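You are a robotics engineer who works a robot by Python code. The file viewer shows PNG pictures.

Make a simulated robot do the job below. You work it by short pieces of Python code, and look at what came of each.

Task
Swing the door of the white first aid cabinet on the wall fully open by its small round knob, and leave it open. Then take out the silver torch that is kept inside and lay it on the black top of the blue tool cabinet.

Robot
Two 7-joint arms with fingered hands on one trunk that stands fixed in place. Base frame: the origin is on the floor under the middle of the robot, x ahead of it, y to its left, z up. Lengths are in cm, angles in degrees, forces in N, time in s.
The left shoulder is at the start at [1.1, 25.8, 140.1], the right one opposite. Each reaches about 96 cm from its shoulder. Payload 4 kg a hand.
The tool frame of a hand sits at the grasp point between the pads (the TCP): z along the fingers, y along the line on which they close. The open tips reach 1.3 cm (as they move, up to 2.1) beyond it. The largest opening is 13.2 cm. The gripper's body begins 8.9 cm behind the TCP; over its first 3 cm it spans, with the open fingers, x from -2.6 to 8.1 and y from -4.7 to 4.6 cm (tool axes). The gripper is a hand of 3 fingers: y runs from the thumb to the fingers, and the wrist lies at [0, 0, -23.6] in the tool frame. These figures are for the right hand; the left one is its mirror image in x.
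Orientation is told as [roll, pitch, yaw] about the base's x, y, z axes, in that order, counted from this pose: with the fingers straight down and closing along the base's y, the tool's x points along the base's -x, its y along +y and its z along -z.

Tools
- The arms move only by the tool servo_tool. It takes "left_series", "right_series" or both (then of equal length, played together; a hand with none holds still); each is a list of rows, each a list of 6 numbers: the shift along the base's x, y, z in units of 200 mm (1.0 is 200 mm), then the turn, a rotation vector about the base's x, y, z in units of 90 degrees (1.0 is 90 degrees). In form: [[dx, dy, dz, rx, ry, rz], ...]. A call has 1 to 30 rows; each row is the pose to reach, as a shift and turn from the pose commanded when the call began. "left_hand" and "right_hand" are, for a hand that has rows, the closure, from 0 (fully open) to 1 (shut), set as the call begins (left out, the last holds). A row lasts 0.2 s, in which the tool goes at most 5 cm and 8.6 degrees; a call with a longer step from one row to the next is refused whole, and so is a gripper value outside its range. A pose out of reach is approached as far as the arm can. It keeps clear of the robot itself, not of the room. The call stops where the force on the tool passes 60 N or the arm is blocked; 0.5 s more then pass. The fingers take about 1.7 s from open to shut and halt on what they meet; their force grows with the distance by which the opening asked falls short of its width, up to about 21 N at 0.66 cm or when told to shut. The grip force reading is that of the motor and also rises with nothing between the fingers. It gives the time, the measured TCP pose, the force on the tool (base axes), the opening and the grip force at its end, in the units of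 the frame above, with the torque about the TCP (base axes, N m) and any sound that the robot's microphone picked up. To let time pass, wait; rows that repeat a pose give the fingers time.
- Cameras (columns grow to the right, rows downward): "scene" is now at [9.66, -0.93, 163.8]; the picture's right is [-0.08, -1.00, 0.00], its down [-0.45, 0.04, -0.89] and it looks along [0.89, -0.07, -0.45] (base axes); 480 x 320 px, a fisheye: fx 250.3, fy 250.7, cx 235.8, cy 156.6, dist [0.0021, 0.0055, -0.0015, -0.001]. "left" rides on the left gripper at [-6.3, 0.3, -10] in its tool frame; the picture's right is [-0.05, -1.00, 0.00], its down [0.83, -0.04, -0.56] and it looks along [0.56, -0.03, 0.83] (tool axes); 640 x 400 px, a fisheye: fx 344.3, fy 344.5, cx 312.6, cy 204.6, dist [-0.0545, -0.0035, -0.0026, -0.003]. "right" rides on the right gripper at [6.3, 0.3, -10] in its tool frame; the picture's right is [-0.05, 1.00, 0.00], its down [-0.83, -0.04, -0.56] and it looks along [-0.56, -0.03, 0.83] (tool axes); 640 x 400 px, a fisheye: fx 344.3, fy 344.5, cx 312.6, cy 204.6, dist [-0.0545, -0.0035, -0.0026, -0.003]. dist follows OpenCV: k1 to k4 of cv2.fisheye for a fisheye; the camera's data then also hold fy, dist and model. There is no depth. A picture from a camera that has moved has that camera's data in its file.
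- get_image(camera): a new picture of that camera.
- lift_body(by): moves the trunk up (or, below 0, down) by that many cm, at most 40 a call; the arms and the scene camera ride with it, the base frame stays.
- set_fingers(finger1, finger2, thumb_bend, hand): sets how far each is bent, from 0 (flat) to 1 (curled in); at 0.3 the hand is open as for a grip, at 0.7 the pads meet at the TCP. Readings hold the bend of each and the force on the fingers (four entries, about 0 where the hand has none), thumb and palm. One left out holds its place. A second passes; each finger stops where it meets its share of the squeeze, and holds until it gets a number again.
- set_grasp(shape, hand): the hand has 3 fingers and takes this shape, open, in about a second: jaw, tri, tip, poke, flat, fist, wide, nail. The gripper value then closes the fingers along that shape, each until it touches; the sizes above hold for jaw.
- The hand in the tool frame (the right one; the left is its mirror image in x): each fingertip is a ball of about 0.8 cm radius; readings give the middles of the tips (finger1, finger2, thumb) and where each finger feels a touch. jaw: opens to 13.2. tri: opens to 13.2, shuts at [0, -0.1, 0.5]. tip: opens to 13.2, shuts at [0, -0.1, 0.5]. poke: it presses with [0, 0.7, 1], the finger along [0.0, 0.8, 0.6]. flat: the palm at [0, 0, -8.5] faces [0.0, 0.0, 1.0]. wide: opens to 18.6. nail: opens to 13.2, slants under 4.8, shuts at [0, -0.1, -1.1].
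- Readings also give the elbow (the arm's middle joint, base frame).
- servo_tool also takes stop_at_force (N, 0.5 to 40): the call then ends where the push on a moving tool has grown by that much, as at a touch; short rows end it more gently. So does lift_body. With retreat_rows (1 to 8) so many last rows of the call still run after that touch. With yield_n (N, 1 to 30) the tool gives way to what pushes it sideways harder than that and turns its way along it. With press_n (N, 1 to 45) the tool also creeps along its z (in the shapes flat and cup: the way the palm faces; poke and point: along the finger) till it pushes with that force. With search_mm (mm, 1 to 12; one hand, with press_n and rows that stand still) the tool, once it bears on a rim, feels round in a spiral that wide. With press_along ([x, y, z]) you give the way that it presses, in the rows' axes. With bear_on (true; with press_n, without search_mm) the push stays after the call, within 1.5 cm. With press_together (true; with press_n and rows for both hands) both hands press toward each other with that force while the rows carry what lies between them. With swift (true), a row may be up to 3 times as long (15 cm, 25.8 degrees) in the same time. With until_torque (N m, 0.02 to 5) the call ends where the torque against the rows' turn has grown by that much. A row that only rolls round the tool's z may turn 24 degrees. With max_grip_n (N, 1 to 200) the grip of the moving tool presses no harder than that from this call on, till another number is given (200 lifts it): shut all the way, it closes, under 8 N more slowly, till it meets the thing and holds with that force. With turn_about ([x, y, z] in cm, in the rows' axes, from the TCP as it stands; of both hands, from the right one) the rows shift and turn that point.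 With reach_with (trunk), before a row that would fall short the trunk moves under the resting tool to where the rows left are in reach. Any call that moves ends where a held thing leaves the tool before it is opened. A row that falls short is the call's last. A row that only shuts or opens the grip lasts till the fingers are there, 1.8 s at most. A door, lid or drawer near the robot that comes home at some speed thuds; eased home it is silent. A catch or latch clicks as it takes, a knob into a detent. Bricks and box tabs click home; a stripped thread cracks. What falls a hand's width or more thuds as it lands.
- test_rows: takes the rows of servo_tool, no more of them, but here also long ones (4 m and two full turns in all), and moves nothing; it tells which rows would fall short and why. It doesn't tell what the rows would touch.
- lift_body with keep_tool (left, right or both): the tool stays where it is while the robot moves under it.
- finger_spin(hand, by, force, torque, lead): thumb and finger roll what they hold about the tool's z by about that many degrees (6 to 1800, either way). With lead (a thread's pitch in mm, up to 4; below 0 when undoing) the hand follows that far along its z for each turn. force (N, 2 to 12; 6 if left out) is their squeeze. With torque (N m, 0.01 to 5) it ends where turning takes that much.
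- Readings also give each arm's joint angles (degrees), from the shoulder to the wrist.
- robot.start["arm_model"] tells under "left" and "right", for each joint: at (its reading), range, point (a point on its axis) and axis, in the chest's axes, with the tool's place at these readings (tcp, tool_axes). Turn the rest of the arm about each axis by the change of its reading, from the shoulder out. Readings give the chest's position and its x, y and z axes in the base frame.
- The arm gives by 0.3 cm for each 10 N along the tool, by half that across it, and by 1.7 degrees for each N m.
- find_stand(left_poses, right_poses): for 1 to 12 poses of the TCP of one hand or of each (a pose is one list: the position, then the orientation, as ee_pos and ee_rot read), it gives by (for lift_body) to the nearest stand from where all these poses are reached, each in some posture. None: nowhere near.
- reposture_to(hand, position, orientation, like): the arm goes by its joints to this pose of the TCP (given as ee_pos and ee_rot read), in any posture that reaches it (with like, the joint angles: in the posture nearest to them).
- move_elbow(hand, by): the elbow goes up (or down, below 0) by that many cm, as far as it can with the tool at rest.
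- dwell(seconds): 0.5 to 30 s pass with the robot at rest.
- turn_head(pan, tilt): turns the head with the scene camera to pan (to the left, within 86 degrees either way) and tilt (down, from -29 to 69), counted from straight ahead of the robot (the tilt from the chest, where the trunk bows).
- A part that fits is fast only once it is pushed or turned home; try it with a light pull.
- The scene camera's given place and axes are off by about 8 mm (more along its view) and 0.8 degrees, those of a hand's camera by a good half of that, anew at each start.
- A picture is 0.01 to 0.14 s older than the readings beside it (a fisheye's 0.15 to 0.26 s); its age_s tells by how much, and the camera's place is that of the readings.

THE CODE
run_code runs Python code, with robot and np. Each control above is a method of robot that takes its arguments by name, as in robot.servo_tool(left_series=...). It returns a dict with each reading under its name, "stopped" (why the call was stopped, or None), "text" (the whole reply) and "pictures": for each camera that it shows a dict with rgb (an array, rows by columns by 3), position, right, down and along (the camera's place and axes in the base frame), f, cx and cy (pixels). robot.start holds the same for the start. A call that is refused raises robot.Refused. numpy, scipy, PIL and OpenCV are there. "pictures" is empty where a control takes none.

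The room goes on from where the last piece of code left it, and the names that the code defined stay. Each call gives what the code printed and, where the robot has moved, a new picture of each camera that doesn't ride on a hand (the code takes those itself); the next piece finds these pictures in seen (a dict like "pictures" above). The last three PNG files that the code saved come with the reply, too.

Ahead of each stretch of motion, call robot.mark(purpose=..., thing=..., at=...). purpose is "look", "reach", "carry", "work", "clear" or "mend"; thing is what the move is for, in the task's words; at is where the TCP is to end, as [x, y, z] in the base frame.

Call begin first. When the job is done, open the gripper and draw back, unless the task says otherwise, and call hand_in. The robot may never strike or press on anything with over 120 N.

Request:
begin()

```text
The code runs in /workdir/runs/start0.
time: 0.0
left_ee_pos: [33.6, 5.11, 161.23]
left_ee_rot: [-0.1, 0.1, 0.0]
left_contact_force: [-0.6, 0.1, 0.3]
left_moment: [-0.01, 0.03, -0.01]
left_grip_width: 13.2
left_grasp_force: 0.1
left_shape: jaw
left_bend: [0.3, 0.3, 0.3]
left_finger forces: [0.0, 0.1, 0.0, 0.1, 0.0, 0.0]
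left_fingertips: [[-1.09, 7.38, 0.44], [1.27, 7.43, 0.49], [-0.01, -7.49, 0.42]]
left_joint angles: [146.4, 21.5, -99.4, 73.0, -41.6, 115.1, -31.7]
left_elbow: [19.61, 35.42, 167.19]
right_ee_pos: [42.88, -23.99, 162.19]
right_ee_rot: [0.0, 0.1, 0.1]
right_contact_force: [1.1, 0.4, -0.2]
right_moment: [0.02, 0.03, 0.01]
right_grip_width: 13.19
right_grasp_force: 0.0
right_shape: jaw
right_bend: [0.3, 0.3, 0.3]
right_finger forces: [0.0, 0.0, 0.0, 0.1, 0.0, 0.0]
right_fingertips: [[1.23, 7.42, 0.51], [-1.17, 7.42, 0.54], [-0.05, -7.49, 0.4]]
right_joint angles: [158.6, 31.8, -116.1, 78.8, 142.8, -115.2, -44.4]
right_elbow: [13.56, -41.26, 167.93]
trunk travel left (down, up): [-42.5, 3.7]
chest position: [-2.52, 0.04, 140.01]
chest axes: [[1.0, 0.0004, -0.0064], [-0.0004, 1.0, 0.0005], [0.0064, -0.0005, 1.0]]
head pan, tilt: [-4.8, 26.6]
at 0 s; pictures: scene
```

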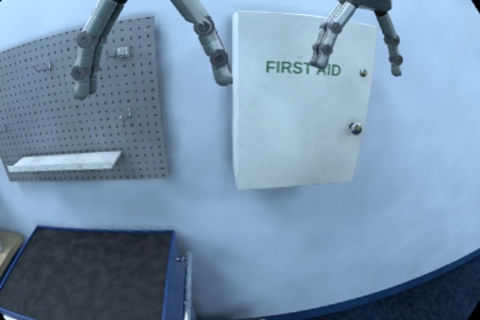

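```python
import pprint, cv2
from PIL import Image
s=robot.start
print(s.keys())
for k,v in s.items():
    if k not in('pictures','text'): print(k, v)
for c,p in s['pictures'].items():
    print(c,{k:v for k,v in p.items() if k!='rgb'})
def show(p,name,scale=2,crop=None):
    im=Image.fromarray(p['rgb'])
    if crop: im=im.crop(crop)
    im=im.resize((int(im.width*scale),int(im.height*scale)),Image.LANCZOS); im.save(name)
r=robot.get_image(camera='scene'); print(r.keys()); S0=r['pictures']['scene']
show(S0,'scene.png',3)
L0=robot.get_image(camera='left')['pictures']['left']; R0=robot.get_image(camera='right')['pictures']['right']
show(L0,'l.png',1.5); show(R0,'r.png',1.5)
for p in (S0,L0,R0): print({k:v for k,v in p.items() if k!='rgb'})
```

```text
dict_keys(['stopped', 'text', 'time', 'left_ee_pos', 'left_ee_rot', 'left_contact_force', 'left_moment', 'left_grip_width', 'left_grasp_force', 'left_shape', 'left_bend', 'left_finger forces', 'left_fingertips', 'left_joint angles', 'left_elbow', 'right_ee_pos', 'right_ee_rot', 'right_contact_force', 'right_moment', 'right_grip_width', 'right_grasp_force', 'right_shape', 'right_bend', 'right_finger forces', 'right_fingertips', 'right_joint angles', 'right_elbow', 'trunk travel left (down, up)', 'chest position', 'chest axes', 'head pan, tilt', 'pictures', 'arm_model'])
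stopped None
time 0.0
left_ee_pos [33.6, 5.11, 161.23]
left_ee_rot [-0.1, 0.1, 0.0]
left_contact_force [-0.6, 0.1, 0.3]
left_moment [-0.01, 0.03, -0.01]
left_grip_width 13.2
left_grasp_force 0.1
left_shape jaw
left_bend [0.3, 0.3, 0.3]
left_finger forces [0.0, 0.1, 0.0, 0.1, 0.0, 0.0]
left_fingertips [[-1.09, 7.38, 0.44], [1.27, 7.43, 0.49], [-0.01, -7.49, 0.42]]
left_joint angles [146.4, 21.5, -99.4, 73.0, -41.6, 115.1, -31.7]
left_elbow [19.61, 35.42, 167.19]
right_ee_pos [42.88, -23.99, 162.19]
right_ee_rot [0.0, 0.1, 0.1]
right_contact_force [1.1, 0.4, -0.2]
right_moment [0.02, 0.03, 0.01]
right_grip_width 13.19
right_grasp_force 0.0
right_shape jaw
right_bend [0.3, 0.3, 0.3]
right_finger forces [0.0, 0.0, 0.0, 0.1, 0.0, 0.0]
right_fingertips [[1.23, 7.42, 0.51], [-1.17, 7.42, 0.54], [-0.05, -7.49, 0.4]]
right_joint angles [158.6, 31.8, -116.1, 78.8, 142.8, -115.2, -44.4]
right_elbow [13.56, -41.26, 167.93]
trunk travel left (down, up) [-42.5, 3.7]
chest position [-2.52, 0.04, 140.01]
chest axes [[1.0, 0.0004, -0.0064], [-0.0004, 1.0, 0.0005], [0.0064, -0.0005, 1.0]]
head pan, tilt [-4.8, 26.6]
arm_model {'left': {'at': [146.38, 21.54, -99.45, 72.97, -41.56, 115.14, -31.69], 'range': [[-66.0, 170.0], [-23.0, 147.0], [-147.0, 147.0], [2.0, 144.0], [-164.0, 164.0], [-115.0, 115.0], [-172.0, 172.0]], 'point': [[3.71, 18.54, 0.08], [3.71, 25.89, 0.07], [8.94, 29.63, 7.98], [22.2, 35.48, 27.08], [29.07, 28.26, 34.34], [35.49, 5.35, 45.18], [35.53, 5.35, 39.68]], 'axis': [[0.0, -1.0, 0.0005], [-0.8339, 0.0003, 0.552], [-0.5134, -0.3675, -0.7755], [0.7893, 0.1524, -0.5948], [-0.4724, 0.7696, -0.4297], [0.8508, 0.5254, 0.0057], [-0.0076, 0.0015, 1.0]], 'slides': [False, False, False, False, False, False, False], 'tcp': [35.67, 5.32, 21.55], 'tool_axes': [[-1.0, -0.0001, -0.0076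], [-0.0001, 1.0, -0.0015], [0.0076, -0.0015, -1.0]]}, 'right': {'at': [158.64, 31.77, -116.08, 78.78, 142.84, -115.17, -44.43], 'range': [[-66.0, 170.0], [-23.0, 147.0], [-147.0, 147.0], [2.0, 144.0], [-164.0, 164.0], [-115.0, 115.0], [-172.0, 172.0]], 'point': [[3.7, -18.39, 0.1], [3.7, -25.75, 0.1], [6.84, -31.11, 8.18], [16.0, -41.21, 27.91], [24.1, -35.6, 35.31], [44.71, -23.78, 46.23], [44.75, -23.78, 40.73]], 'axis': [[0.0, -1.0, 0.0005], [0.9321, -0.0002, -0.3623], [0.308, -0.5262, 0.7927], [-0.7533, 0.3741, 0.541], [0.63, 0.6467, 0.43], [0.7145, -0.6996, 0.0054], [0.0075, -0.0001, -1.0]], 'slides': [False, False, False, False, False, False, False], 'tcp': [44.88, -23.78, 22.6], 'tool_axes': [[-1.0, -0.0006, -0.0075], [-0.0006, 1.0, -0.0001], [0.0075, -0.0001, -1.0]]}}
scene {'position': array([  9.66,  -0.93, 163.8 ]), 'right': array([-0.0841, -0.9965,  0.    ]), 'down': array([-0.4516,  0.0381, -0.8914]), 'along': array([ 0.8882, -0.075 , -0.4532]), 'f': 250.3, 'cx': 235.8, 'cy': 156.6, 'fy': 250.7, 'dist': array([ 0.0021,  0.0055, -0.0015, -0.001 ]), 'model': 'fisheye', 'age_s': 0.25}
right {'position': array([ 36.67, -23.58, 172.15]), 'right': array([0.0519, 0.9987, 0.    ]), 'down': array([ 0.8307, -0.0431,  0.5551]), 'along': array([ 0.5543, -0.0288, -0.8318]), 'f': 344.3, 'cx': 312.6, 'cy': 204.6, 'fy': 344.5, 'dist': array([-0.0545, -0.0035, -0.0026, -0.003 ]), 'model': 'fisheye', 'age_s': 0.193}
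left {'position': array([ 39.83,   5.31, 171.23]), 'right': array([ 5.320e-02, -9.986e-01,  8.000e-04]), 'down': array([-0.8298, -0.0437,  0.5563]), 'along': array([-0.5555, -0.0303, -0.8309]), 'f': 344.3, 'cx': 312.6, 'cy': 204.6, 'fy': 344.5, 'dist': array([-0.0545, -0.0035, -0.0026, -0.003 ]), 'model': 'fisheye', 'age_s': 0.216}
dict_keys(['stopped', 'text', 'taken', 'pictures'])
{'position': array([  9.66,  -0.93, 163.8 ]), 'right': array([-0.0841, -0.9965,  0.    ]), 'down': array([-0.4516,  0.0381, -0.8914]), 'along': array([ 0.8882, -0.075 , -0.4532]), 'f': 250.3, 'cx': 235.8, 'cy': 156.6, 'fy': 250.7, 'dist': array([ 0.0021,  0.0055, -0.0015, -0.001 ]), 'model': 'fisheye', 'age_s': 0.25}
{'position': array([ 39.83,   5.31, 171.23]), 'right': array([ 5.320e-02, -9.986e-01,  8.000e-04]), 'down': array([-0.8298, -0.0437,  0.5563]), 'along': array([-0.5555, -0.0303, -0.8309]), 'f': 344.3, 'cx': 312.6, 'cy': 204.6, 'fy': 344.5, 'dist': array([-0.0545, -0.0035, -0.0026, -0.003 ]), 'model': 'fisheye', 'age_s': 0.216}
{'position': array([ 36.67, -23.58, 172.15]), 'right': array([0.0519, 0.9987, 0.    ]), 'down': array([ 0.8307, -0.0431,  0.5551]), 'along': array([ 0.5543, -0.0288, -0.8318]), 'f': 344.3, 'cx': 312.6, 'cy': 204.6, 'fy': 344.5, 'dist': array([-0.0545, -0.0035, -0.0026, -0.003 ]), 'model': 'fisheye', 'age_s': 0.193}
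at 0 s; pictures: scene.png, l.png, r.png
```

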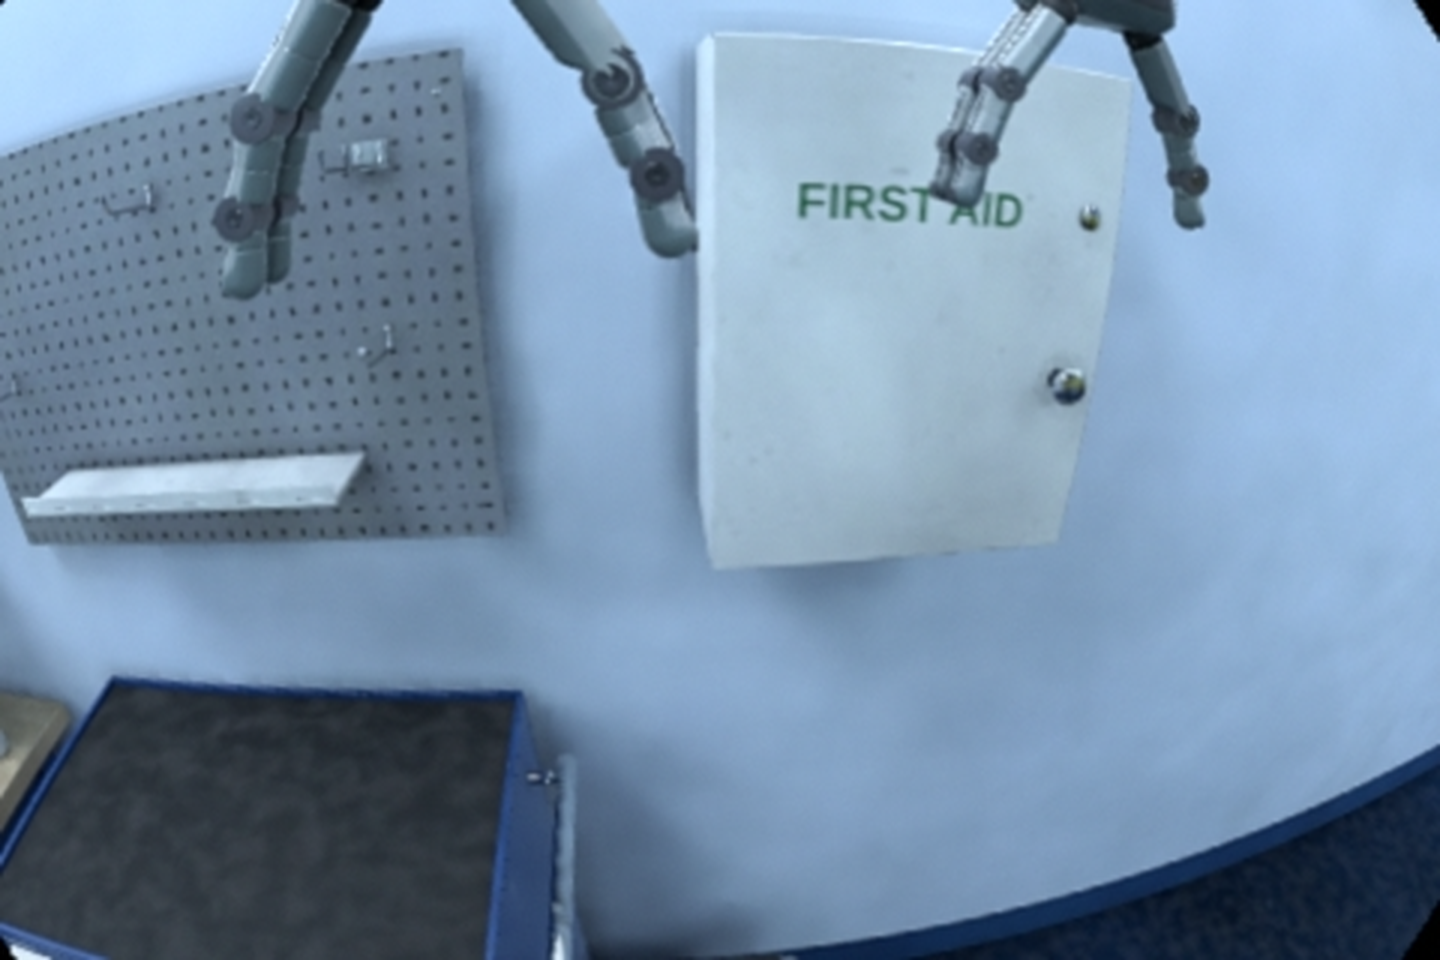

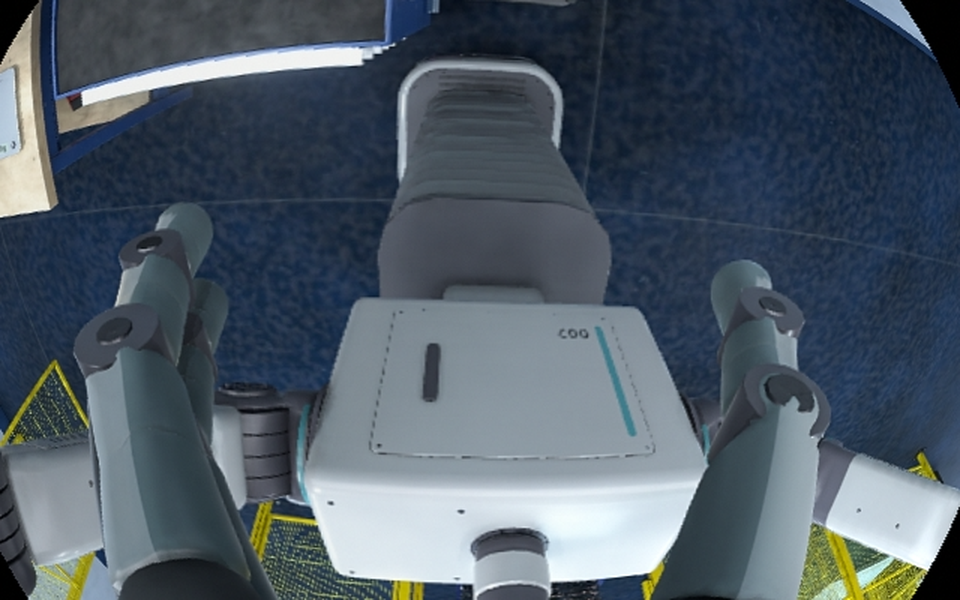

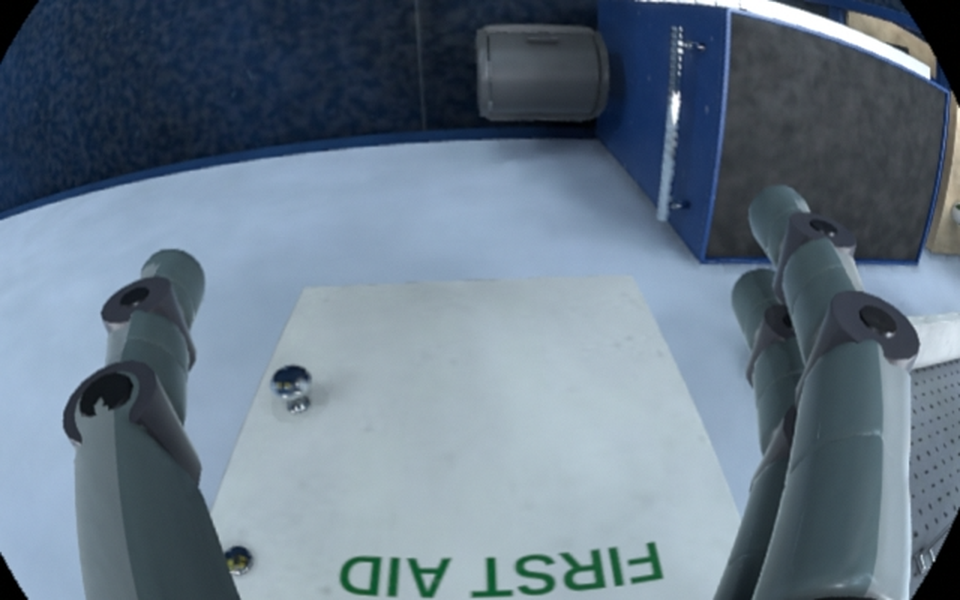

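```python
from PIL import ImageDraw
from scipy.spatial.transform import Rotation as Rot
def ray(p,u,v):
    x=(u-p['cx'])/p['f']; y=(v-p['cy'])/p['fy']; td=np.hypot(x,y); k=p['dist']; t=td
    for _ in range(30):
        f=t*(1+k[0]*t**2+k[1]*t**4+k[2]*t**6+k[3]*t**8)-td
        d=1+3*k[0]*t**2+5*k[1]*t**4+7*k[2]*t**6+9*k[3]*t**8
        t-=f/d
    s=np.sin(t)/td if td>1e-9 else 1
    d=p['right']*x*s+p['down']*y*s+p['along']*np.cos(t)
    return np.array(p['position'],float),d/np.linalg.norm(d)
def proj(p,X):
    d=np.array(X,float)-p['position']; x,y,z=d@p['right'],d@p['down'],d@p['along']
    r=np.hypot(x,y); t=np.arctan2(r,z); k=p['dist']
    td=t*(1+k[0]*t**2+k[1]*t**4+k[2]*t**6+k[3]*t**8)
    return np.array([p['cx']+p['f']*td*x/r,p['cy']+p['fy']*td*y/r])
def tri(*obs):
    A=np.zeros((3,3));b=np.zeros(3);rs=[ray(*o) for o in obs]
    for o,d in rs:
        M=np.eye(3)-np.outer(d,d);A+=M;b+=M@o
    X=np.linalg.solve(A,b)
    return X.round(2),[round(float(np.linalg.norm(np.cross(X-o,d))),2) for o,d in rs]
def hit(p,u,v,ax,val):
    o,d=ray(p,u,v); return (o+d*(val-o[ax])/d[ax]).round(2)
def zoom(p,name,box,scale=5,step=10,pts=None):
    im=Image.fromarray(p['rgb']).crop(box); im=im.resize((im.width*scale,im.height*scale),Image.BICUBIC)
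    dr=ImageDraw.Draw(im)
    for u in range((box[0]//step+1)*step,box[2],step):
        X=(u-box[0]+.5)*scale; dr.line([X,0,X,8],fill='red'); dr.text((X-8,9),str(u),fill='red')
    for v in range((box[1]//step+1)*step,box[3],step):
        Y=(v-box[1]+.5)*scale; dr.line([0,Y,8,Y],fill='red'); dr.text((10,Y-5),str(v),fill='red')
    if pts is not None:
        for P in pts:
            u,v=proj(p,P); X=(u-box[0]+.5)*scale;Y=(v-box[1]+.5)*scale
            dr.ellipse([X-3,Y-3,X+3,Y+3],outline='magenta')
    im.save(name)
zoom(S0,'a.png',(220,0,400,200),6)
zoom(R0,'b.png',(130,170,330,400),5)
def c(u,v,s): return ((u+.5)/s-.5,(v+.5)/s-.5)
pairs={'knob':((1068,385),(291,381)),'lock':((1090,217),(237,559)),'BR':((1058,541),(304,287)),'BL':((714,569),(633,276)),
'tc back right':((521,692),(704,262)),'tc back left':((112,679),(920,263)),'F top':((799,186),(657,579)),'F bot':((799,220),(654,542))}
for k,(a,b) in pairs.items(): print(k,tri((S0,*c(*a,3)),(R0,*c(*b,1.5))))
```

```text
knob (array([ 63.19, -38.11, 143.07]), [1.3, 1.3])
lock (array([ 67.92, -40.73, 157.29]), [1.15, 1.15])
BR (array([ 64.68, -41.97, 125.93]), [1.34, 1.34])
BL (array([ 65.27,  -6.55, 125.08]), [0.54, 0.54])
tc back right (array([79.23, 16.7 , 97.53]), [0.47, 0.47])
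tc back left (array([79.25, 83.64, 97.2 ]), [0.25, 0.25])
F top (array([ 67.83, -12.84, 158.52]), [0.05, 0.05])
F bot (array([ 67.03, -12.75, 155.92]), [0.05, 0.05])
at 0 s; pictures: a.png, b.png
```

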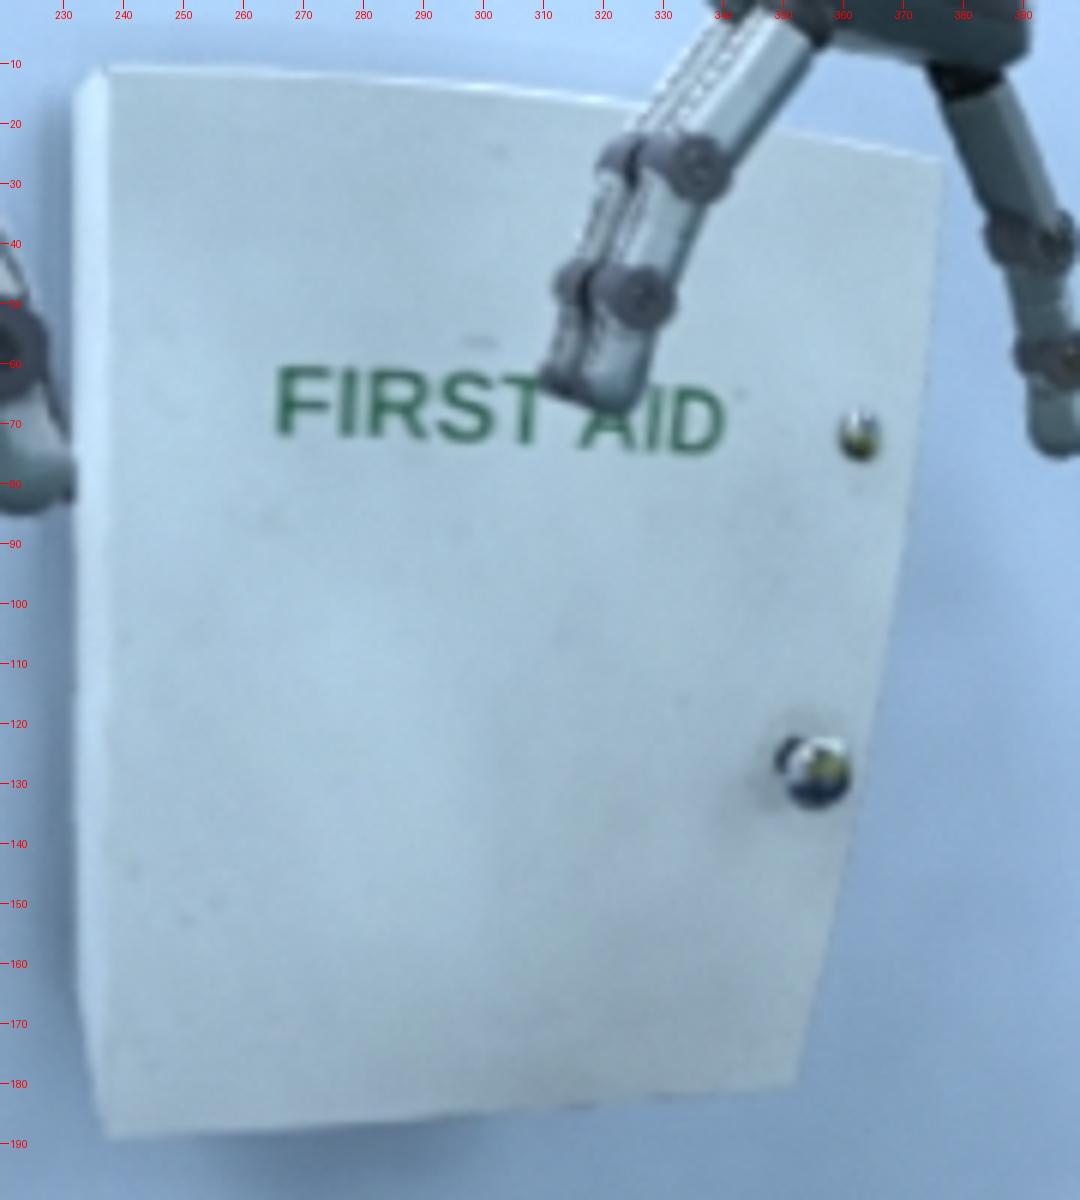

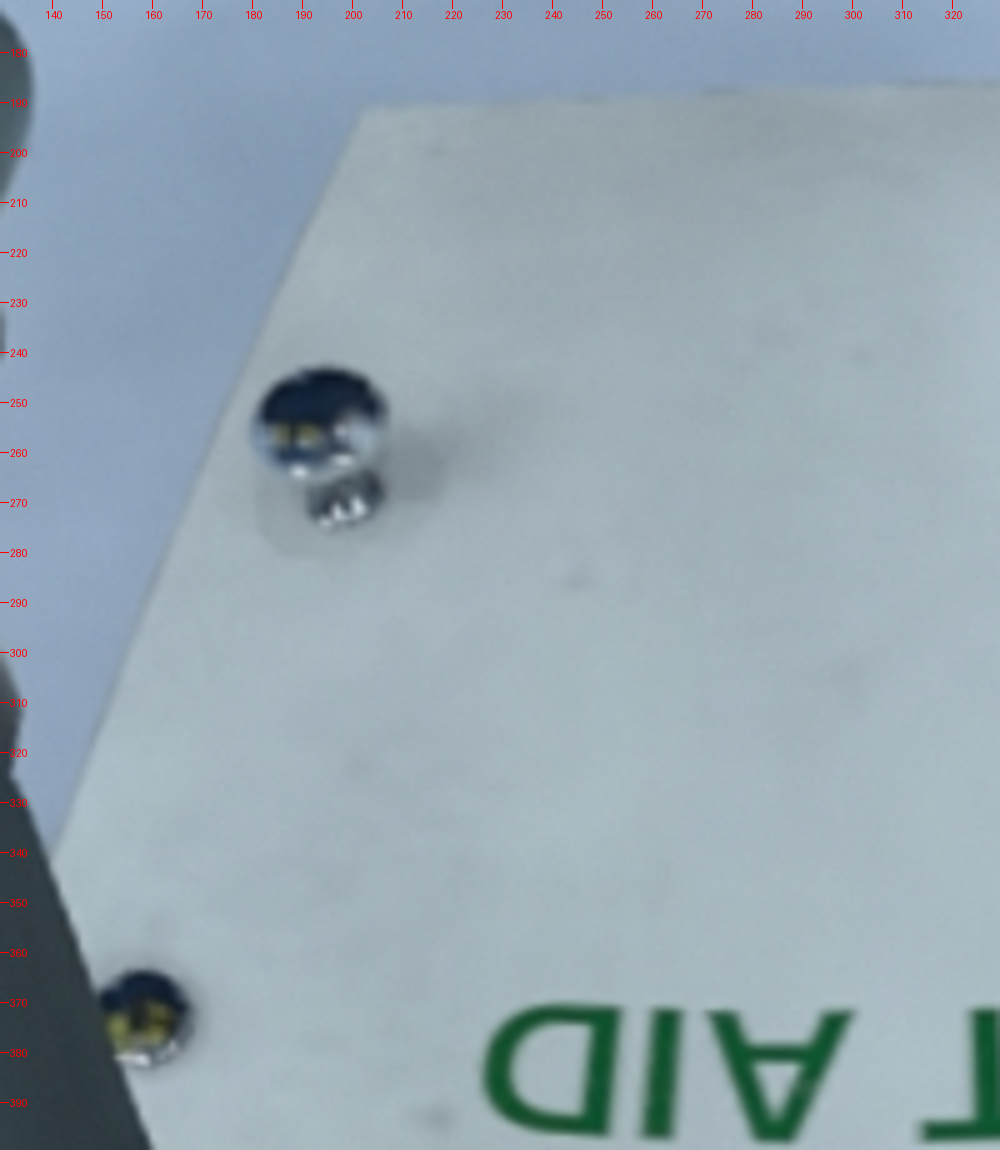

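```python
R_0=np.diag([-1.,1,-1])
def RM(rpy): return Rot.from_euler('xyz',rpy,degrees=True).as_matrix()@R_0
def RPY(M): return Rot.from_matrix(M@R_0.T).as_euler('xyz',degrees=True)
def tips(r,h): return np.array(r[h+'_ee_pos'])+np.array(r[h+'_fingertips'])@RM(r[h+'_ee_rot']).T
tl,tr=tips(s,'left'),tips(s,'right')
print(tl,tr)
for P in list(tl)+list(tr): print(P.round(1),proj(S0,P).round(1))
for P in list(tr): print(P.round(1),proj(R0,P).round(1))
zoom(S0,'a.png',(50,20,420,120),4,pts=list(tl)+list(tr))
zoom(R0,'b.png',(0,0,640,400),2,step=20,pts=list(tr))
```

```text
[[ 34.68920792  12.48922082 160.77521843]
 [ 32.32912409  12.53913347 160.72925029]
 [ 33.60928976  -2.38072163 160.82305632]] [[ 41.63616329 -16.57215961 161.68214753]
 [ 44.03610362 -16.56797092 161.64795879]
 [ 42.94237423 -31.47990254 161.78991334]]
[ 34.7  12.5 160.8] [89.6 80. ]
[ 32.3  12.5 160.7] [78.9 85. ]
[ 33.6  -2.4 160.8] [229.8  69.6]
[ 41.6 -16.6 161.7] [331.   59.4]
[ 44.  -16.6 161.6] [323.9  57.9]
[ 42.9 -31.5 161.8] [405.1  68.3]
[ 41.6 -16.6 161.7] [504.4 152. ]
[ 44.  -16.6 161.6] [492.1 204.3]
[ 42.9 -31.5 161.8] [126.3 199.7]
at 0 s; pictures: a.png, b.png
```

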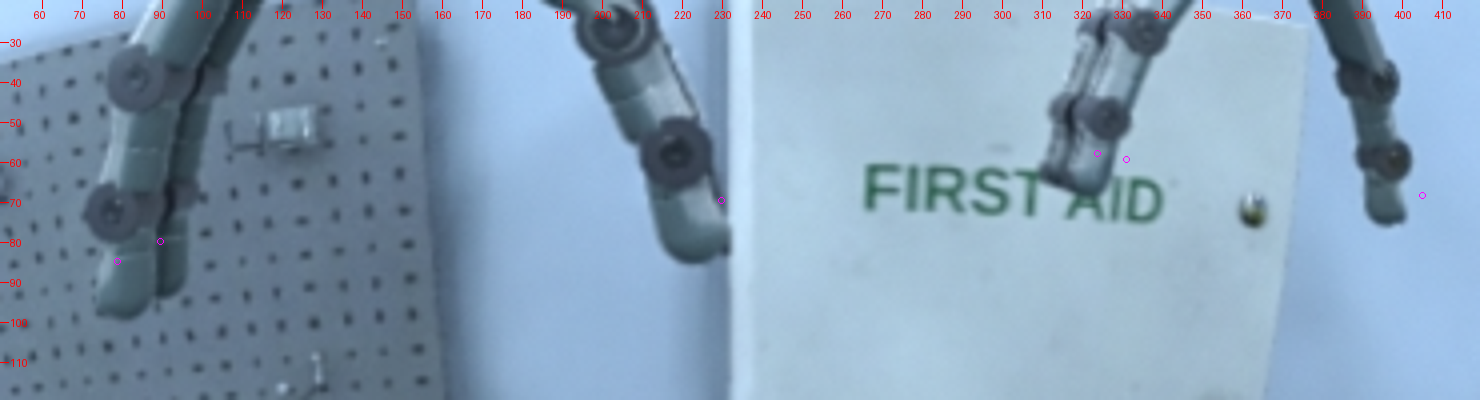

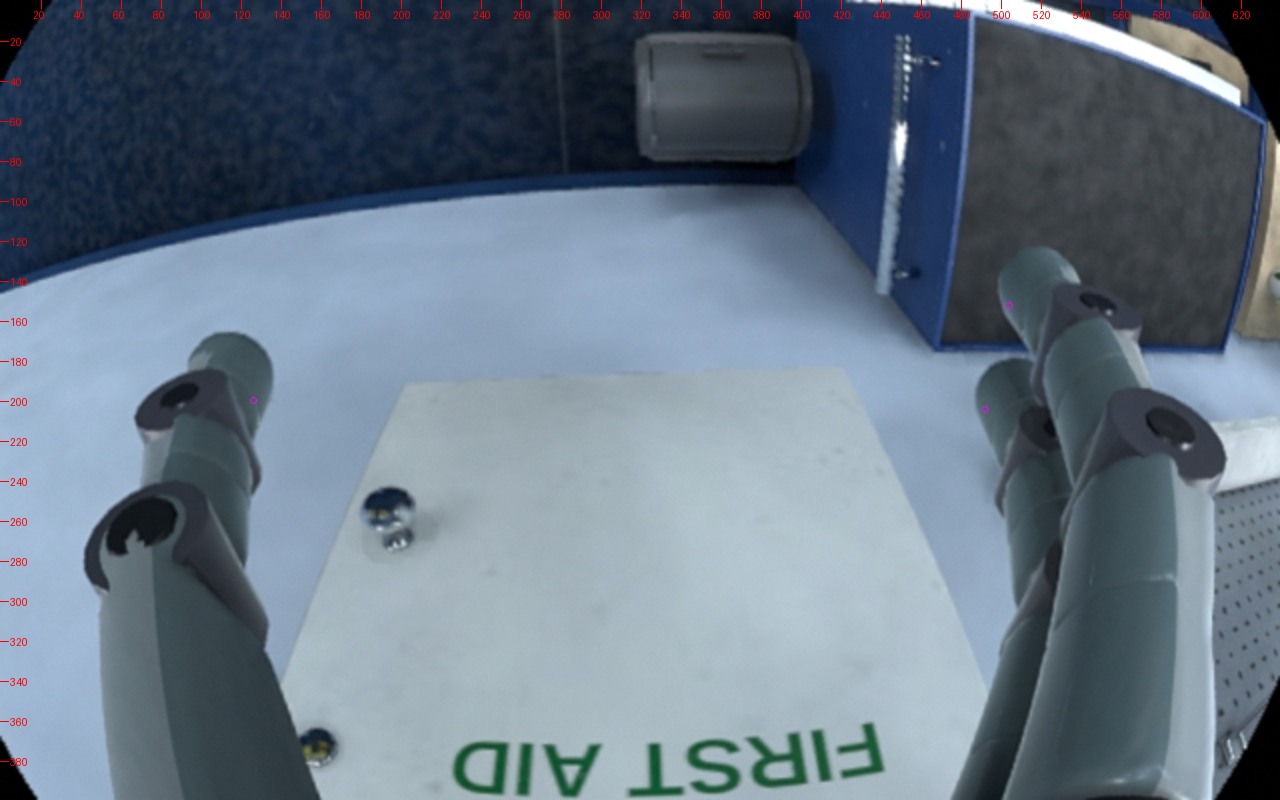

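```python
zoom(R0,'a.png',(380,0,640,240),5)
zoom(S0,'b.png',(0,200,260,320),5)
zoom(L0,'c.png',(0,0,320,240),4)
```

```text
at 0 s; pictures: a.png, b.png, c.png
```

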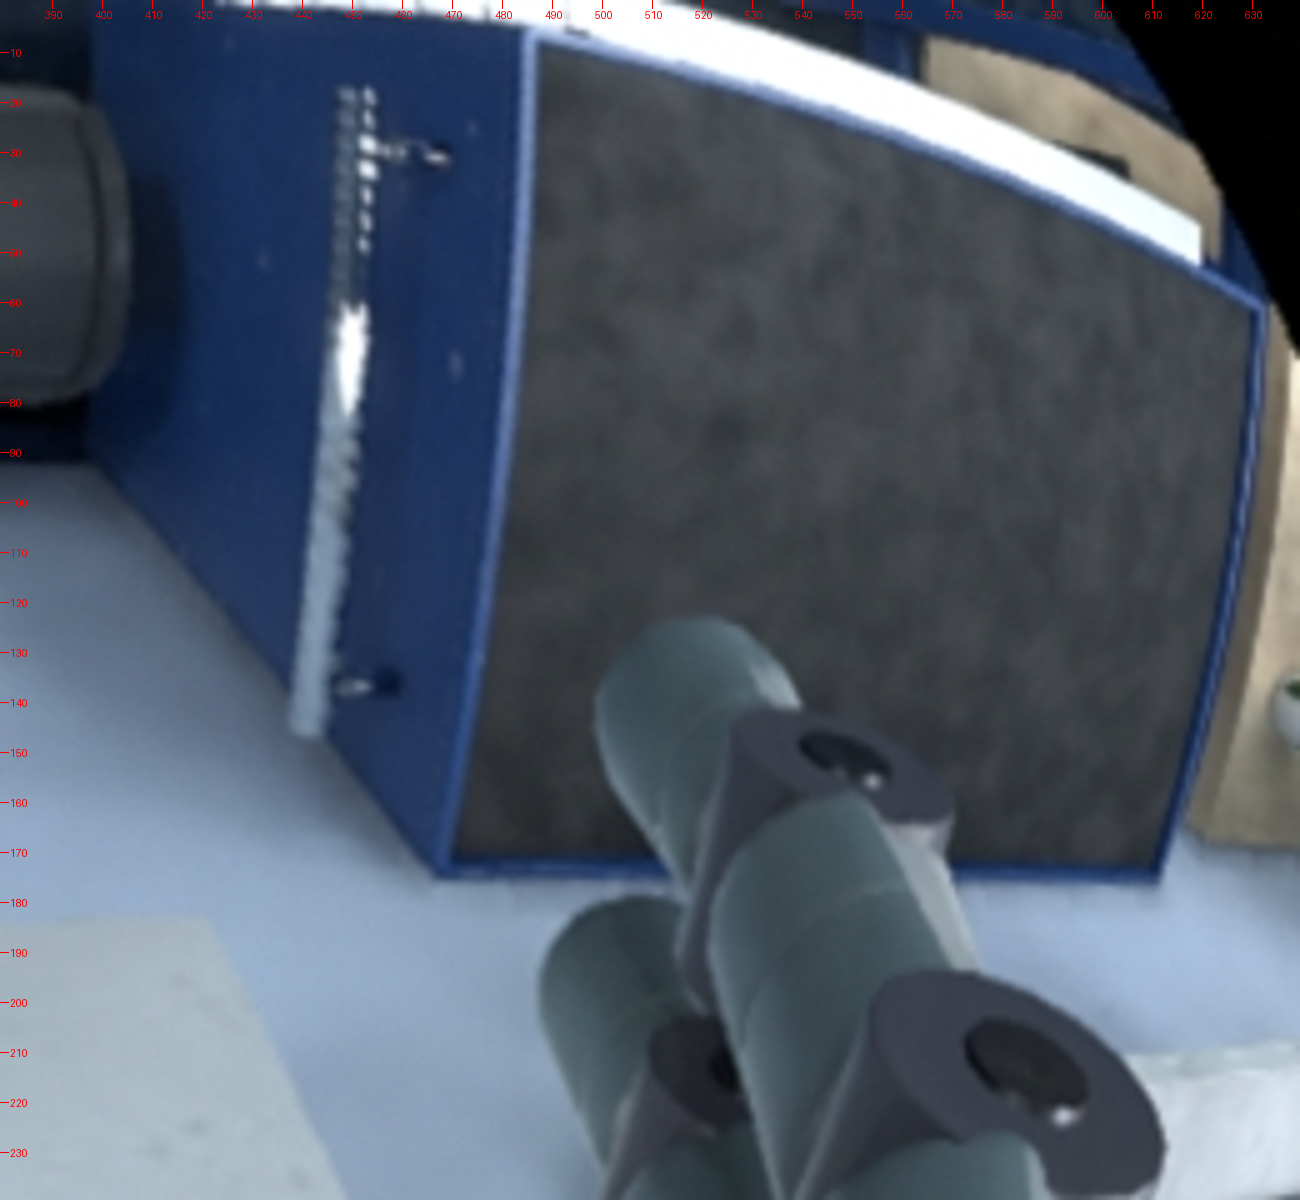

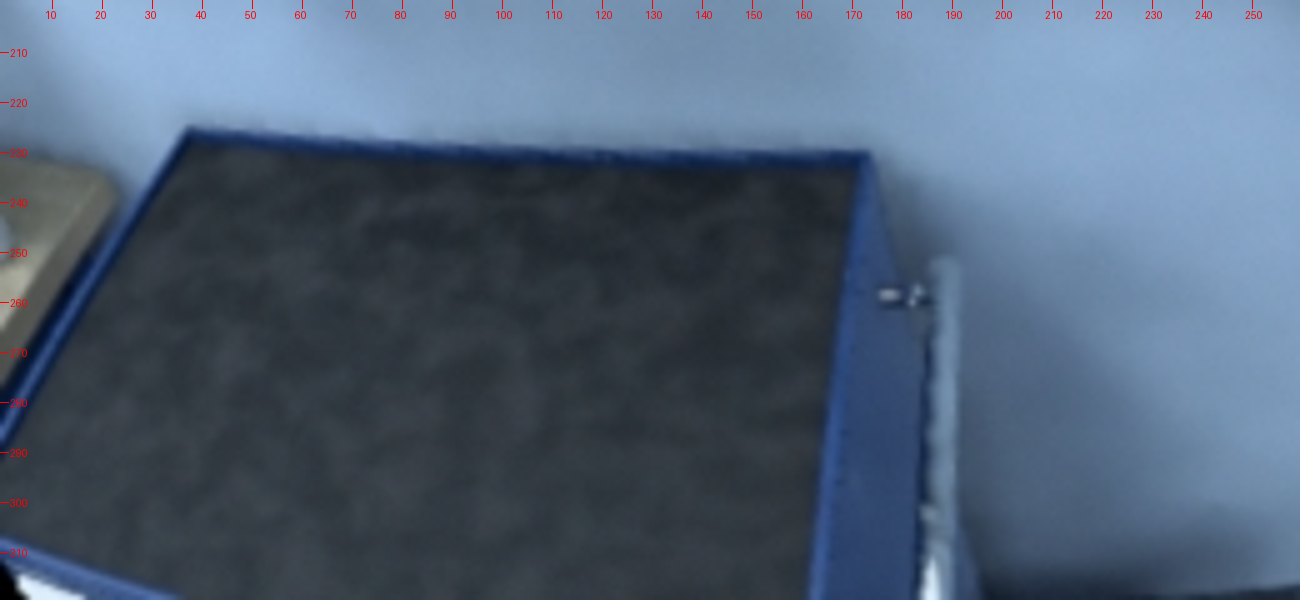

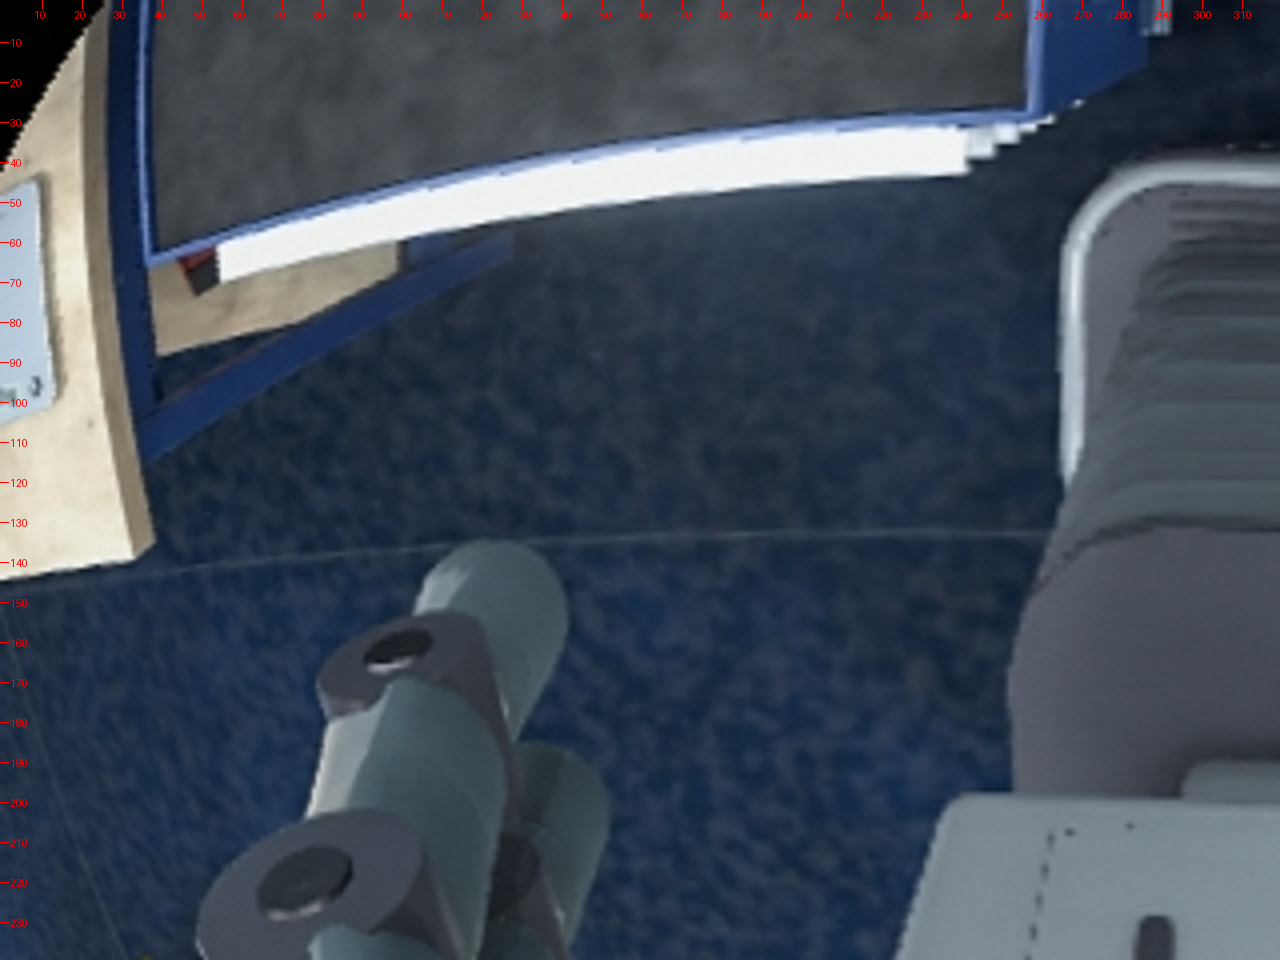

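```python
from scipy.optimize import least_squares
def corr(p,c6):
    M=np.column_stack([p['right'],p['down'],p['along']])
    q=dict(p); q['position']=np.array(p['position'])+M@c6[:3]
    M2=M@Rot.from_rotvec(np.radians(c6[3:])).as_matrix()
    q['right'],q['down'],q['along']=M2.T
    return q
PICS={'S0':('scene',S0),'R0':('right',R0),'L0':('left',L0)}
OBS=[] # (pic, name, u, v, sigma)
def add(pic,d,sig=0.8):
    for k,(u,v) in d.items(): OBS.append((pic,k,u,v,sig))
add('S0',{'knob':(355.6,128.2),'lock':(362.6,72.2),'BR':(352.3,180),'BL':(237.3,189.2),'TL':(237.5,10.7),'TR':(376.3,26),'tcBR':(173.3,230),'tcBL':(37,225),'Ft':(265.5,61),'Fb':(265.5,72),'Db':(332.3,75),'peg':(177,258.7)})
add('R0',{'knob':(193.8,254.2),'lock':(158.2,373.2),'BR':(202,190.7),'BL':(421,183),'tcBR':(466.5,175.5),'tcBL':(611.5,176),'tcFR':(484.5,5),'tcFL':(633,60.5),'Ft':(441,384.5),'Fb':(436.5,361),'Db':(253.8,371.3),'peg':(457,136)},1.0)
add('L0',{'tcFR':(260,29.5),'tcFL':(36,66)},1.0)
KNOWN={}
for i in range(3): KNOWN[f'tl{i}']=tl[i]; KNOWN[f'tr{i}']=tr[i]
add('S0',{'tl0':(90,87),'tl1':(80.5,92),'tl2':(222,77),'tr0':(322,62.5),'tr1':(315,60.5),'tr2':(396,70.5)},1.5)
add('R0',{'tr0':(519,143),'tr1':(506,198),'tr2':(114.5,186)},2.5)
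add('L0',{'tl0':(122,154),'tl1':(133,204),'tl2':(494,193)},2.5)
init={'knob':[63,-38,143],'lock':[66,-40,157],'BR':[65,-42,125],'BL':[65,-6,125],'TL':[65,-6,170],'TR':[65,-42,170],'tcBR':[79,17,97],'tcBL':[79,83,97],'tcFR':[35,17,97],'tcFL':[35,83,97],'Ft':[66,-13,158],'Fb':[66,-13,156],'Db':[66,-30,156],'peg':[70,16,90]}
def cons(P,psi):
    n=np.array([np.cos(psi),np.sin(psi),0]);t=np.array([-np.sin(psi),np.cos(psi),0]);r=[]
    for k in('BR','TL','TR','Ft','Fb','Db'): r.append((P[k]-P['BL'])@n/0.1)
    r+=[(P['BR']-P['BL'])[2]/.05,(P['TR']-P['TL'])[2]/.05,(P['TL']-P['BL'])@t/.05,(P['TR']-P['BR'])@t/.05,(P['Fb']-P['Db'])[2]/.1]
    for k in('tcBL','tcFR','tcFL'): r.append((P[k]-P['tcBR'])[2]/.1)
    r+=[(P['tcBR']-P['tcBL'])@n/.3,(P['tcFR']-P['tcFL'])@n/.3,(P['tcBR']-P['tcFR'])@t/.3,(P['tcBL']-P['tcFL'])@t/.3]
    return r
def BA(verbose=True):
    names=list(init); cams=['scene','right','left']
    def unpack(x):
        C={c:x[6*i:6*i+6] for i,c in enumerate(cams)}
        P={n:x[19+3*i:22+3*i] for i,n in enumerate(names)}; return C,x[18],P
    def res(x):
        C,psi,P=unpack(x); Q={k:corr(p,C[c]) for k,(c,p) in PICS.items()}; r=[]
        for pic,k,u,v,sg in OBS:
            r+=list((proj(Q[pic],KNOWN[k] if k in KNOWN else P[k])-[u,v])/sg)
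        r+=list(C['scene']/[.6,.6,1,.6,.6,.6])+list(C['right']/[.35,.35,.6,.4,.4,.4])+list(C['left']/[.35,.35,.6,.4,.4,.4])
        return np.array(r+cons(P,psi))
    x0=np.r_[np.zeros(19),np.concatenate([init[n] for n in names])]
    o=least_squares(res,x0); C,psi,P=unpack(o.x); sd=np.sqrt(np.diag(np.linalg.inv(o.jac.T@o.jac))); _,sp,SP=unpack(sd)
    if verbose:
        print('cost',o.cost,'psi',np.degrees(psi),np.degrees(sp))
        for c in C: print(c,C[c].round(2))
        for n in names: print(n,P[n].round(2),SP[n].round(2))
        for i,ob in enumerate(OBS):
            if np.abs(o.fun[2*i:2*i+2]).max()>1.5: print(ob,o.fun[2*i:2*i+2].round(1))
    return C,psi,P
C,psi,P=BA()
```

```text
cost 11.898838255353256 psi 0.1078659587538829 0.29303799734117303
scene [ 0.54 -0.31 -1.52 -0.28  0.45  0.35]
right [-0.21  0.27  1.01 -0.33  0.62 -0.43]
left [-0.06  0.15 -0.19  0.13 -0.12  0.23]
knob [ 62.63 -38.37 143.53] [0.47 0.32 0.43]
lock [ 65.12 -39.55 158.18] [0.8  0.49 0.34]
BR [ 65.15 -42.78 125.36] [0.33 0.29 0.4 ]
BL [ 65.11  -7.12 125.36] [0.28 0.16 0.4 ]
TL [ 65.11  -7.11 170.86] [0.3  0.16 0.2 ]
TR [ 65.19 -42.77 170.86] [0.34 0.29 0.21]
tcBR [80.24 16.43 96.67] [0.8  0.47 1.04]
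tcBL [80.14 84.51 96.66] [0.85 1.4  1.05]
tcFR [34.26 16.25 96.66] [0.32 0.43 1.04]
tcFL [34.06 84.49 96.68] [0.46 1.4  1.04]
Ft [ 65.13 -13.52 159.47] [0.29 0.15 0.17]
Fb [ 65.12 -13.46 156.87] [0.29 0.15 0.17]
Db [ 65.13 -30.21 156.86] [0.31 0.17 0.17]
peg [72.48 15.71 87.97] [0.84 0.55 1.4 ]
at 0 s; pictures: none, as the robot has not moved
```

```python
AM=s['arm_model']
def FK(h,q,r=None):
    r=r or s; m=AM[h]; Rm=np.eye(3); t=np.zeros(3); pts=[]
    for i in range(7):
        a=np.array(m['axis'][i]);a=a/np.linalg.norm(a);p=np.array(m['point'][i])
        pts.append(Rm@p+t)
        Ri=Rot.from_rotvec(a*np.radians(q[i]-m['at'][i])).as_matrix()
        t=t+Rm@(p-Ri@p); Rm=Rm@Ri
    A=np.array(r['chest axes']).T; c0=np.array(r['chest position'])
    return c0+A@(Rm@m['tcp']+t), A@Rm@np.array(m['tool_axes']).T, np.array([c0+A@p for p in pts])
for h in('left','right'):
    p,M,pts=FK(h,s[h+'_joint angles']); print(p.round(1),RPY(M).round(1),pts.round(1))
def frame(z,x):
    z=np.array(z,float);z/=np.linalg.norm(z);x=np.array(x,float);x=x-z*(x@z);x/=np.linalg.norm(x)
    return np.column_stack([x,np.cross(z,x),z])
def dirv(yaw,down=0):
    a,b=np.radians([yaw,down]); return np.array([np.cos(a)*np.cos(b),np.sin(a)*np.cos(b),-np.sin(b)])
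def Lk(yaw,down=0): return frame(dirv(yaw,down),dirv(yaw+90))
def rows_from(p0,M0,poses):
    return [list((np.array(p)-p0)/20)+list(Rot.from_matrix(M@M0.T).as_rotvec(degrees=True)/90) for p,M in poses]
def cur(r,h): return np.array(r[h+'_ee_pos'],float),RM(r[h+'_ee_rot'])
pL,ML=cur(s,'left'); pR,MR=cur(s,'right')
K=P['knob'].copy()
Mg=Lk(-25)
print(Rot.from_matrix(Mg@ML.T).as_rotvec(degrees=True))
r=robot.test_rows(left_series=rows_from(pL,ML,[(K-10*Mg[:,2],Mg),(K,Mg)]))
print(r)
```

```text
[ 33.3   5.3 161.3] [-0.  -0.2 -0. ] [[  1.2  18.6 140.1]
 [  1.2  25.9 140.1]
 [  6.5  29.7 148. ]
 [ 19.8  35.5 167. ]
 [ 26.7  28.3 174.2]
 [ 33.2   5.3 185. ]
 [ 33.2   5.3 179.5]]
[ 42.5 -23.8 162.3] [-0. -0. -0.] [[  1.2 -18.3 140.1]
 [  1.2 -25.7 140.1]
 [  4.4 -31.1 148.1]
 [ 13.7 -41.2 167.8]
 [ 21.8 -35.6 175.1]
 [ 42.5 -23.8 185.9]
 [ 42.5 -23.8 180.4]]
[ 55.58302603 -87.41582928 -87.26356211]
{'stopped': None, 'text': "left hand would fall short: row 1, 2 (row 1: the arm would meet the robot's body; short by 14.7 cm and 42.0 degrees; no clear posture reaches the last pose from here; it does with the tool turned by [-4.0, -10.0, -11.0] degrees about the base axes; with reach_with the robot looks for a place from which the rows are in reach)\nleft fingertips at the last pose, as now bent (base frame): [[62.4, -39.5, 151.0], [63.4, -37.4, 151.0], [62.8, -38.4, 136.1]]", 'left hand would fall short': "row 1, 2 (row 1: the arm would meet the robot's body; short by 14.7 cm and 42.0 degrees; no clear posture reaches the last pose from here; it does with the tool turned by [-4.0, -10.0, -11.0] degrees about the base axes; with reach_with the robot looks for a place from which the rows are in reach)", 'left fingertips at the last pose, as now bent (base frame)': [[62.4, -39.5, 151.0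], [63.4, -37.4, 151.0], [62.8, -38.4, 136.1]], 'pictures': {}}
at 0 s; pictures: scene
```

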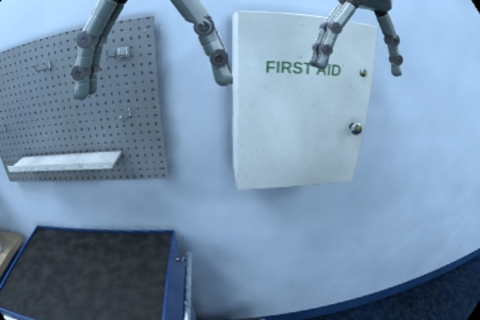

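```python
def T(**k):
    r=robot.test_rows(**k); return '\n'.join(l for l in r['text'].split('\n') if 'fingertips' not in l)
pRw=np.array([35,-55,140.]); MRw=frame(dirv(25),[0,0,-1])
for yaw in(-15,-25,-35,-45):
  for nm,Mg in(('camR',Lk(yaw)),('camUp',frame(dirv(yaw),[0,0,-1]))):
    print(yaw,nm,T(left_series=rows_from(pL,ML,[(pL,ML),(K-10*Mg[:,2],Mg),(K,Mg)]),right_series=rows_from(pR,MR,[(pRw,MRw)]*3)))
    print('   ',robot.find_stand(left_poses=[list(K)+list(RPY(Mg))])['text'])
```

```text
-15 camR left hand would fall short: row 2, 3 (row 2: the arm would meet the robot's body; short by 21.0 cm and 55.0 degrees; no clear posture reaches the last pose from here; it does with the tool turned by [0.0, 0.0, -15.0] degrees about the base axes; with reach_with the robot looks for a place from which the rows are in reach)
    by: None
-15 camUp left hand would fall short: row 2, 3 (row 2: the arm would meet the robot's body; short by 12.2 cm and 23.0 degrees; no clear posture reaches the last pose from here; it does with the tool turned by [0.0, 0.0, -15.0] degrees about the base axes; with reach_with the robot looks for a place from which the rows are in reach)
solution.py:74: UserWarning: Gimbal lock detected. Setting third angle to zero since it is not possible to uniquely determine all angles.
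    by: None
-25 camR left hand would fall short: row 2, 3 (row 2: the arm would meet the robot's body; short by 14.6 cm and 42.0 degrees; no clear posture reaches the last pose from here; it does with the tool turned by [-4.0, -10.0, -11.0] degrees about the base axes; with reach_with the robot looks for a place from which the rows are in reach)
    by: None
-25 camUp left hand would fall short: row 2, 3 (row 2: the arm would meet the robot's body; short by 7.6 cm and 14.0 degrees; no clear posture reaches the last pose from here; it does with the tool turned by [0.0, 0.0, -15.0] degrees about the base axes; with reach_with the robot looks for a place from which the rows are in reach)
    by: None
-35 camR left hand would fall short: row 3 (row 3: the arm would meet the robot's body; short by 3.3 cm and 0.0 degrees; another posture of the arm reaches the last pose; with reach_with the robot looks for a place from which the rows are in reach)
    by: -10.0
-35 camUp left hand would fall short: row 3 (row 3: the arm would meet the robot's body; short by 3.4 cm and 0.0 degrees; another posture of the arm reaches the last pose; with reach_with the robot looks for a place from which the rows are in reach)
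    by: -10.0
-45 camR every row is in reach
    by: 0.0
-45 camUp every row is in reach
    by: 0.0
at 0 s; pictures: scene
```

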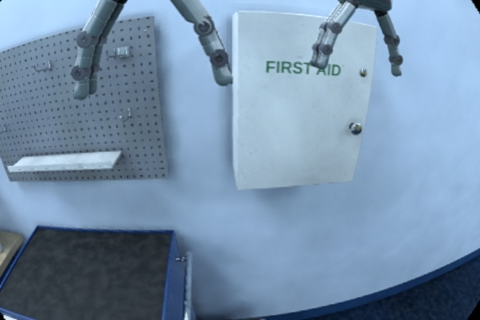

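```python
import warnings; warnings.filterwarnings('ignore')
Rc=corr(R0,C['right']); Sc=corr(S0,C['scene'])
print('stem base',hit(Rc,198.3,267.5,0,65.13))
H=np.array([65.9,-7.3])
def knob_at(th,K=K,H=H):
    a=np.radians(-th); d=K[:2]-H
    return np.r_[H+np.array([[np.cos(a),-np.sin(a)],[np.sin(a),np.cos(a)]])@d,K[2]]
def pose6(p,M): return [float(v) for v in list(p)+list(RPY(M))]
for yaw in(-28,-31,-34,-37,-40):
  for dn in(-15,0,15):
    Mg=Lk(yaw,dn)
    print(yaw,dn,round(np.degrees(np.arccos(Mg[0,2])),1),robot.find_stand(left_poses=[pose6(K,Mg)])['text'])
for th in (0,30,60,90,110,130,150,170): print(th,knob_at(th).round(1))
```

```text
stem base [ 65.13 -38.61 143.14]
-28 -15 31.5 by: None
-28 0 28.0 by: None
-28 15 31.5 by: None
-31 -15 34.1 by: 0.0
-31 0 31.0 by: 0.0
-31 15 34.1 by: None
-34 -15 36.8 by: 0.0
-34 0 34.0 by: 0.0
-34 15 36.8 by: 0.0
-37 -15 39.5 by: -10.0
-37 0 37.0 by: -10.0
-37 15 39.5 by: 0.0
-40 -15 42.3 by: -10.0
-40 0 40.0 by: -10.0
-40 15 42.3 by: 0.0
0 [ 62.6 -38.4 143.5]
30 [ 47.5 -32.6 143.5]
60 [ 37.4 -20.  143.5]
90 [ 34.8  -4.  143.5]
110 [ 37.8   6.4 143.5]
130 [ 44.2  15.2 143.5]
150 [ 53.2  21.2 143.5]
170 [ 63.7  23.9 143.5]
at 0 s; pictures: scene
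```

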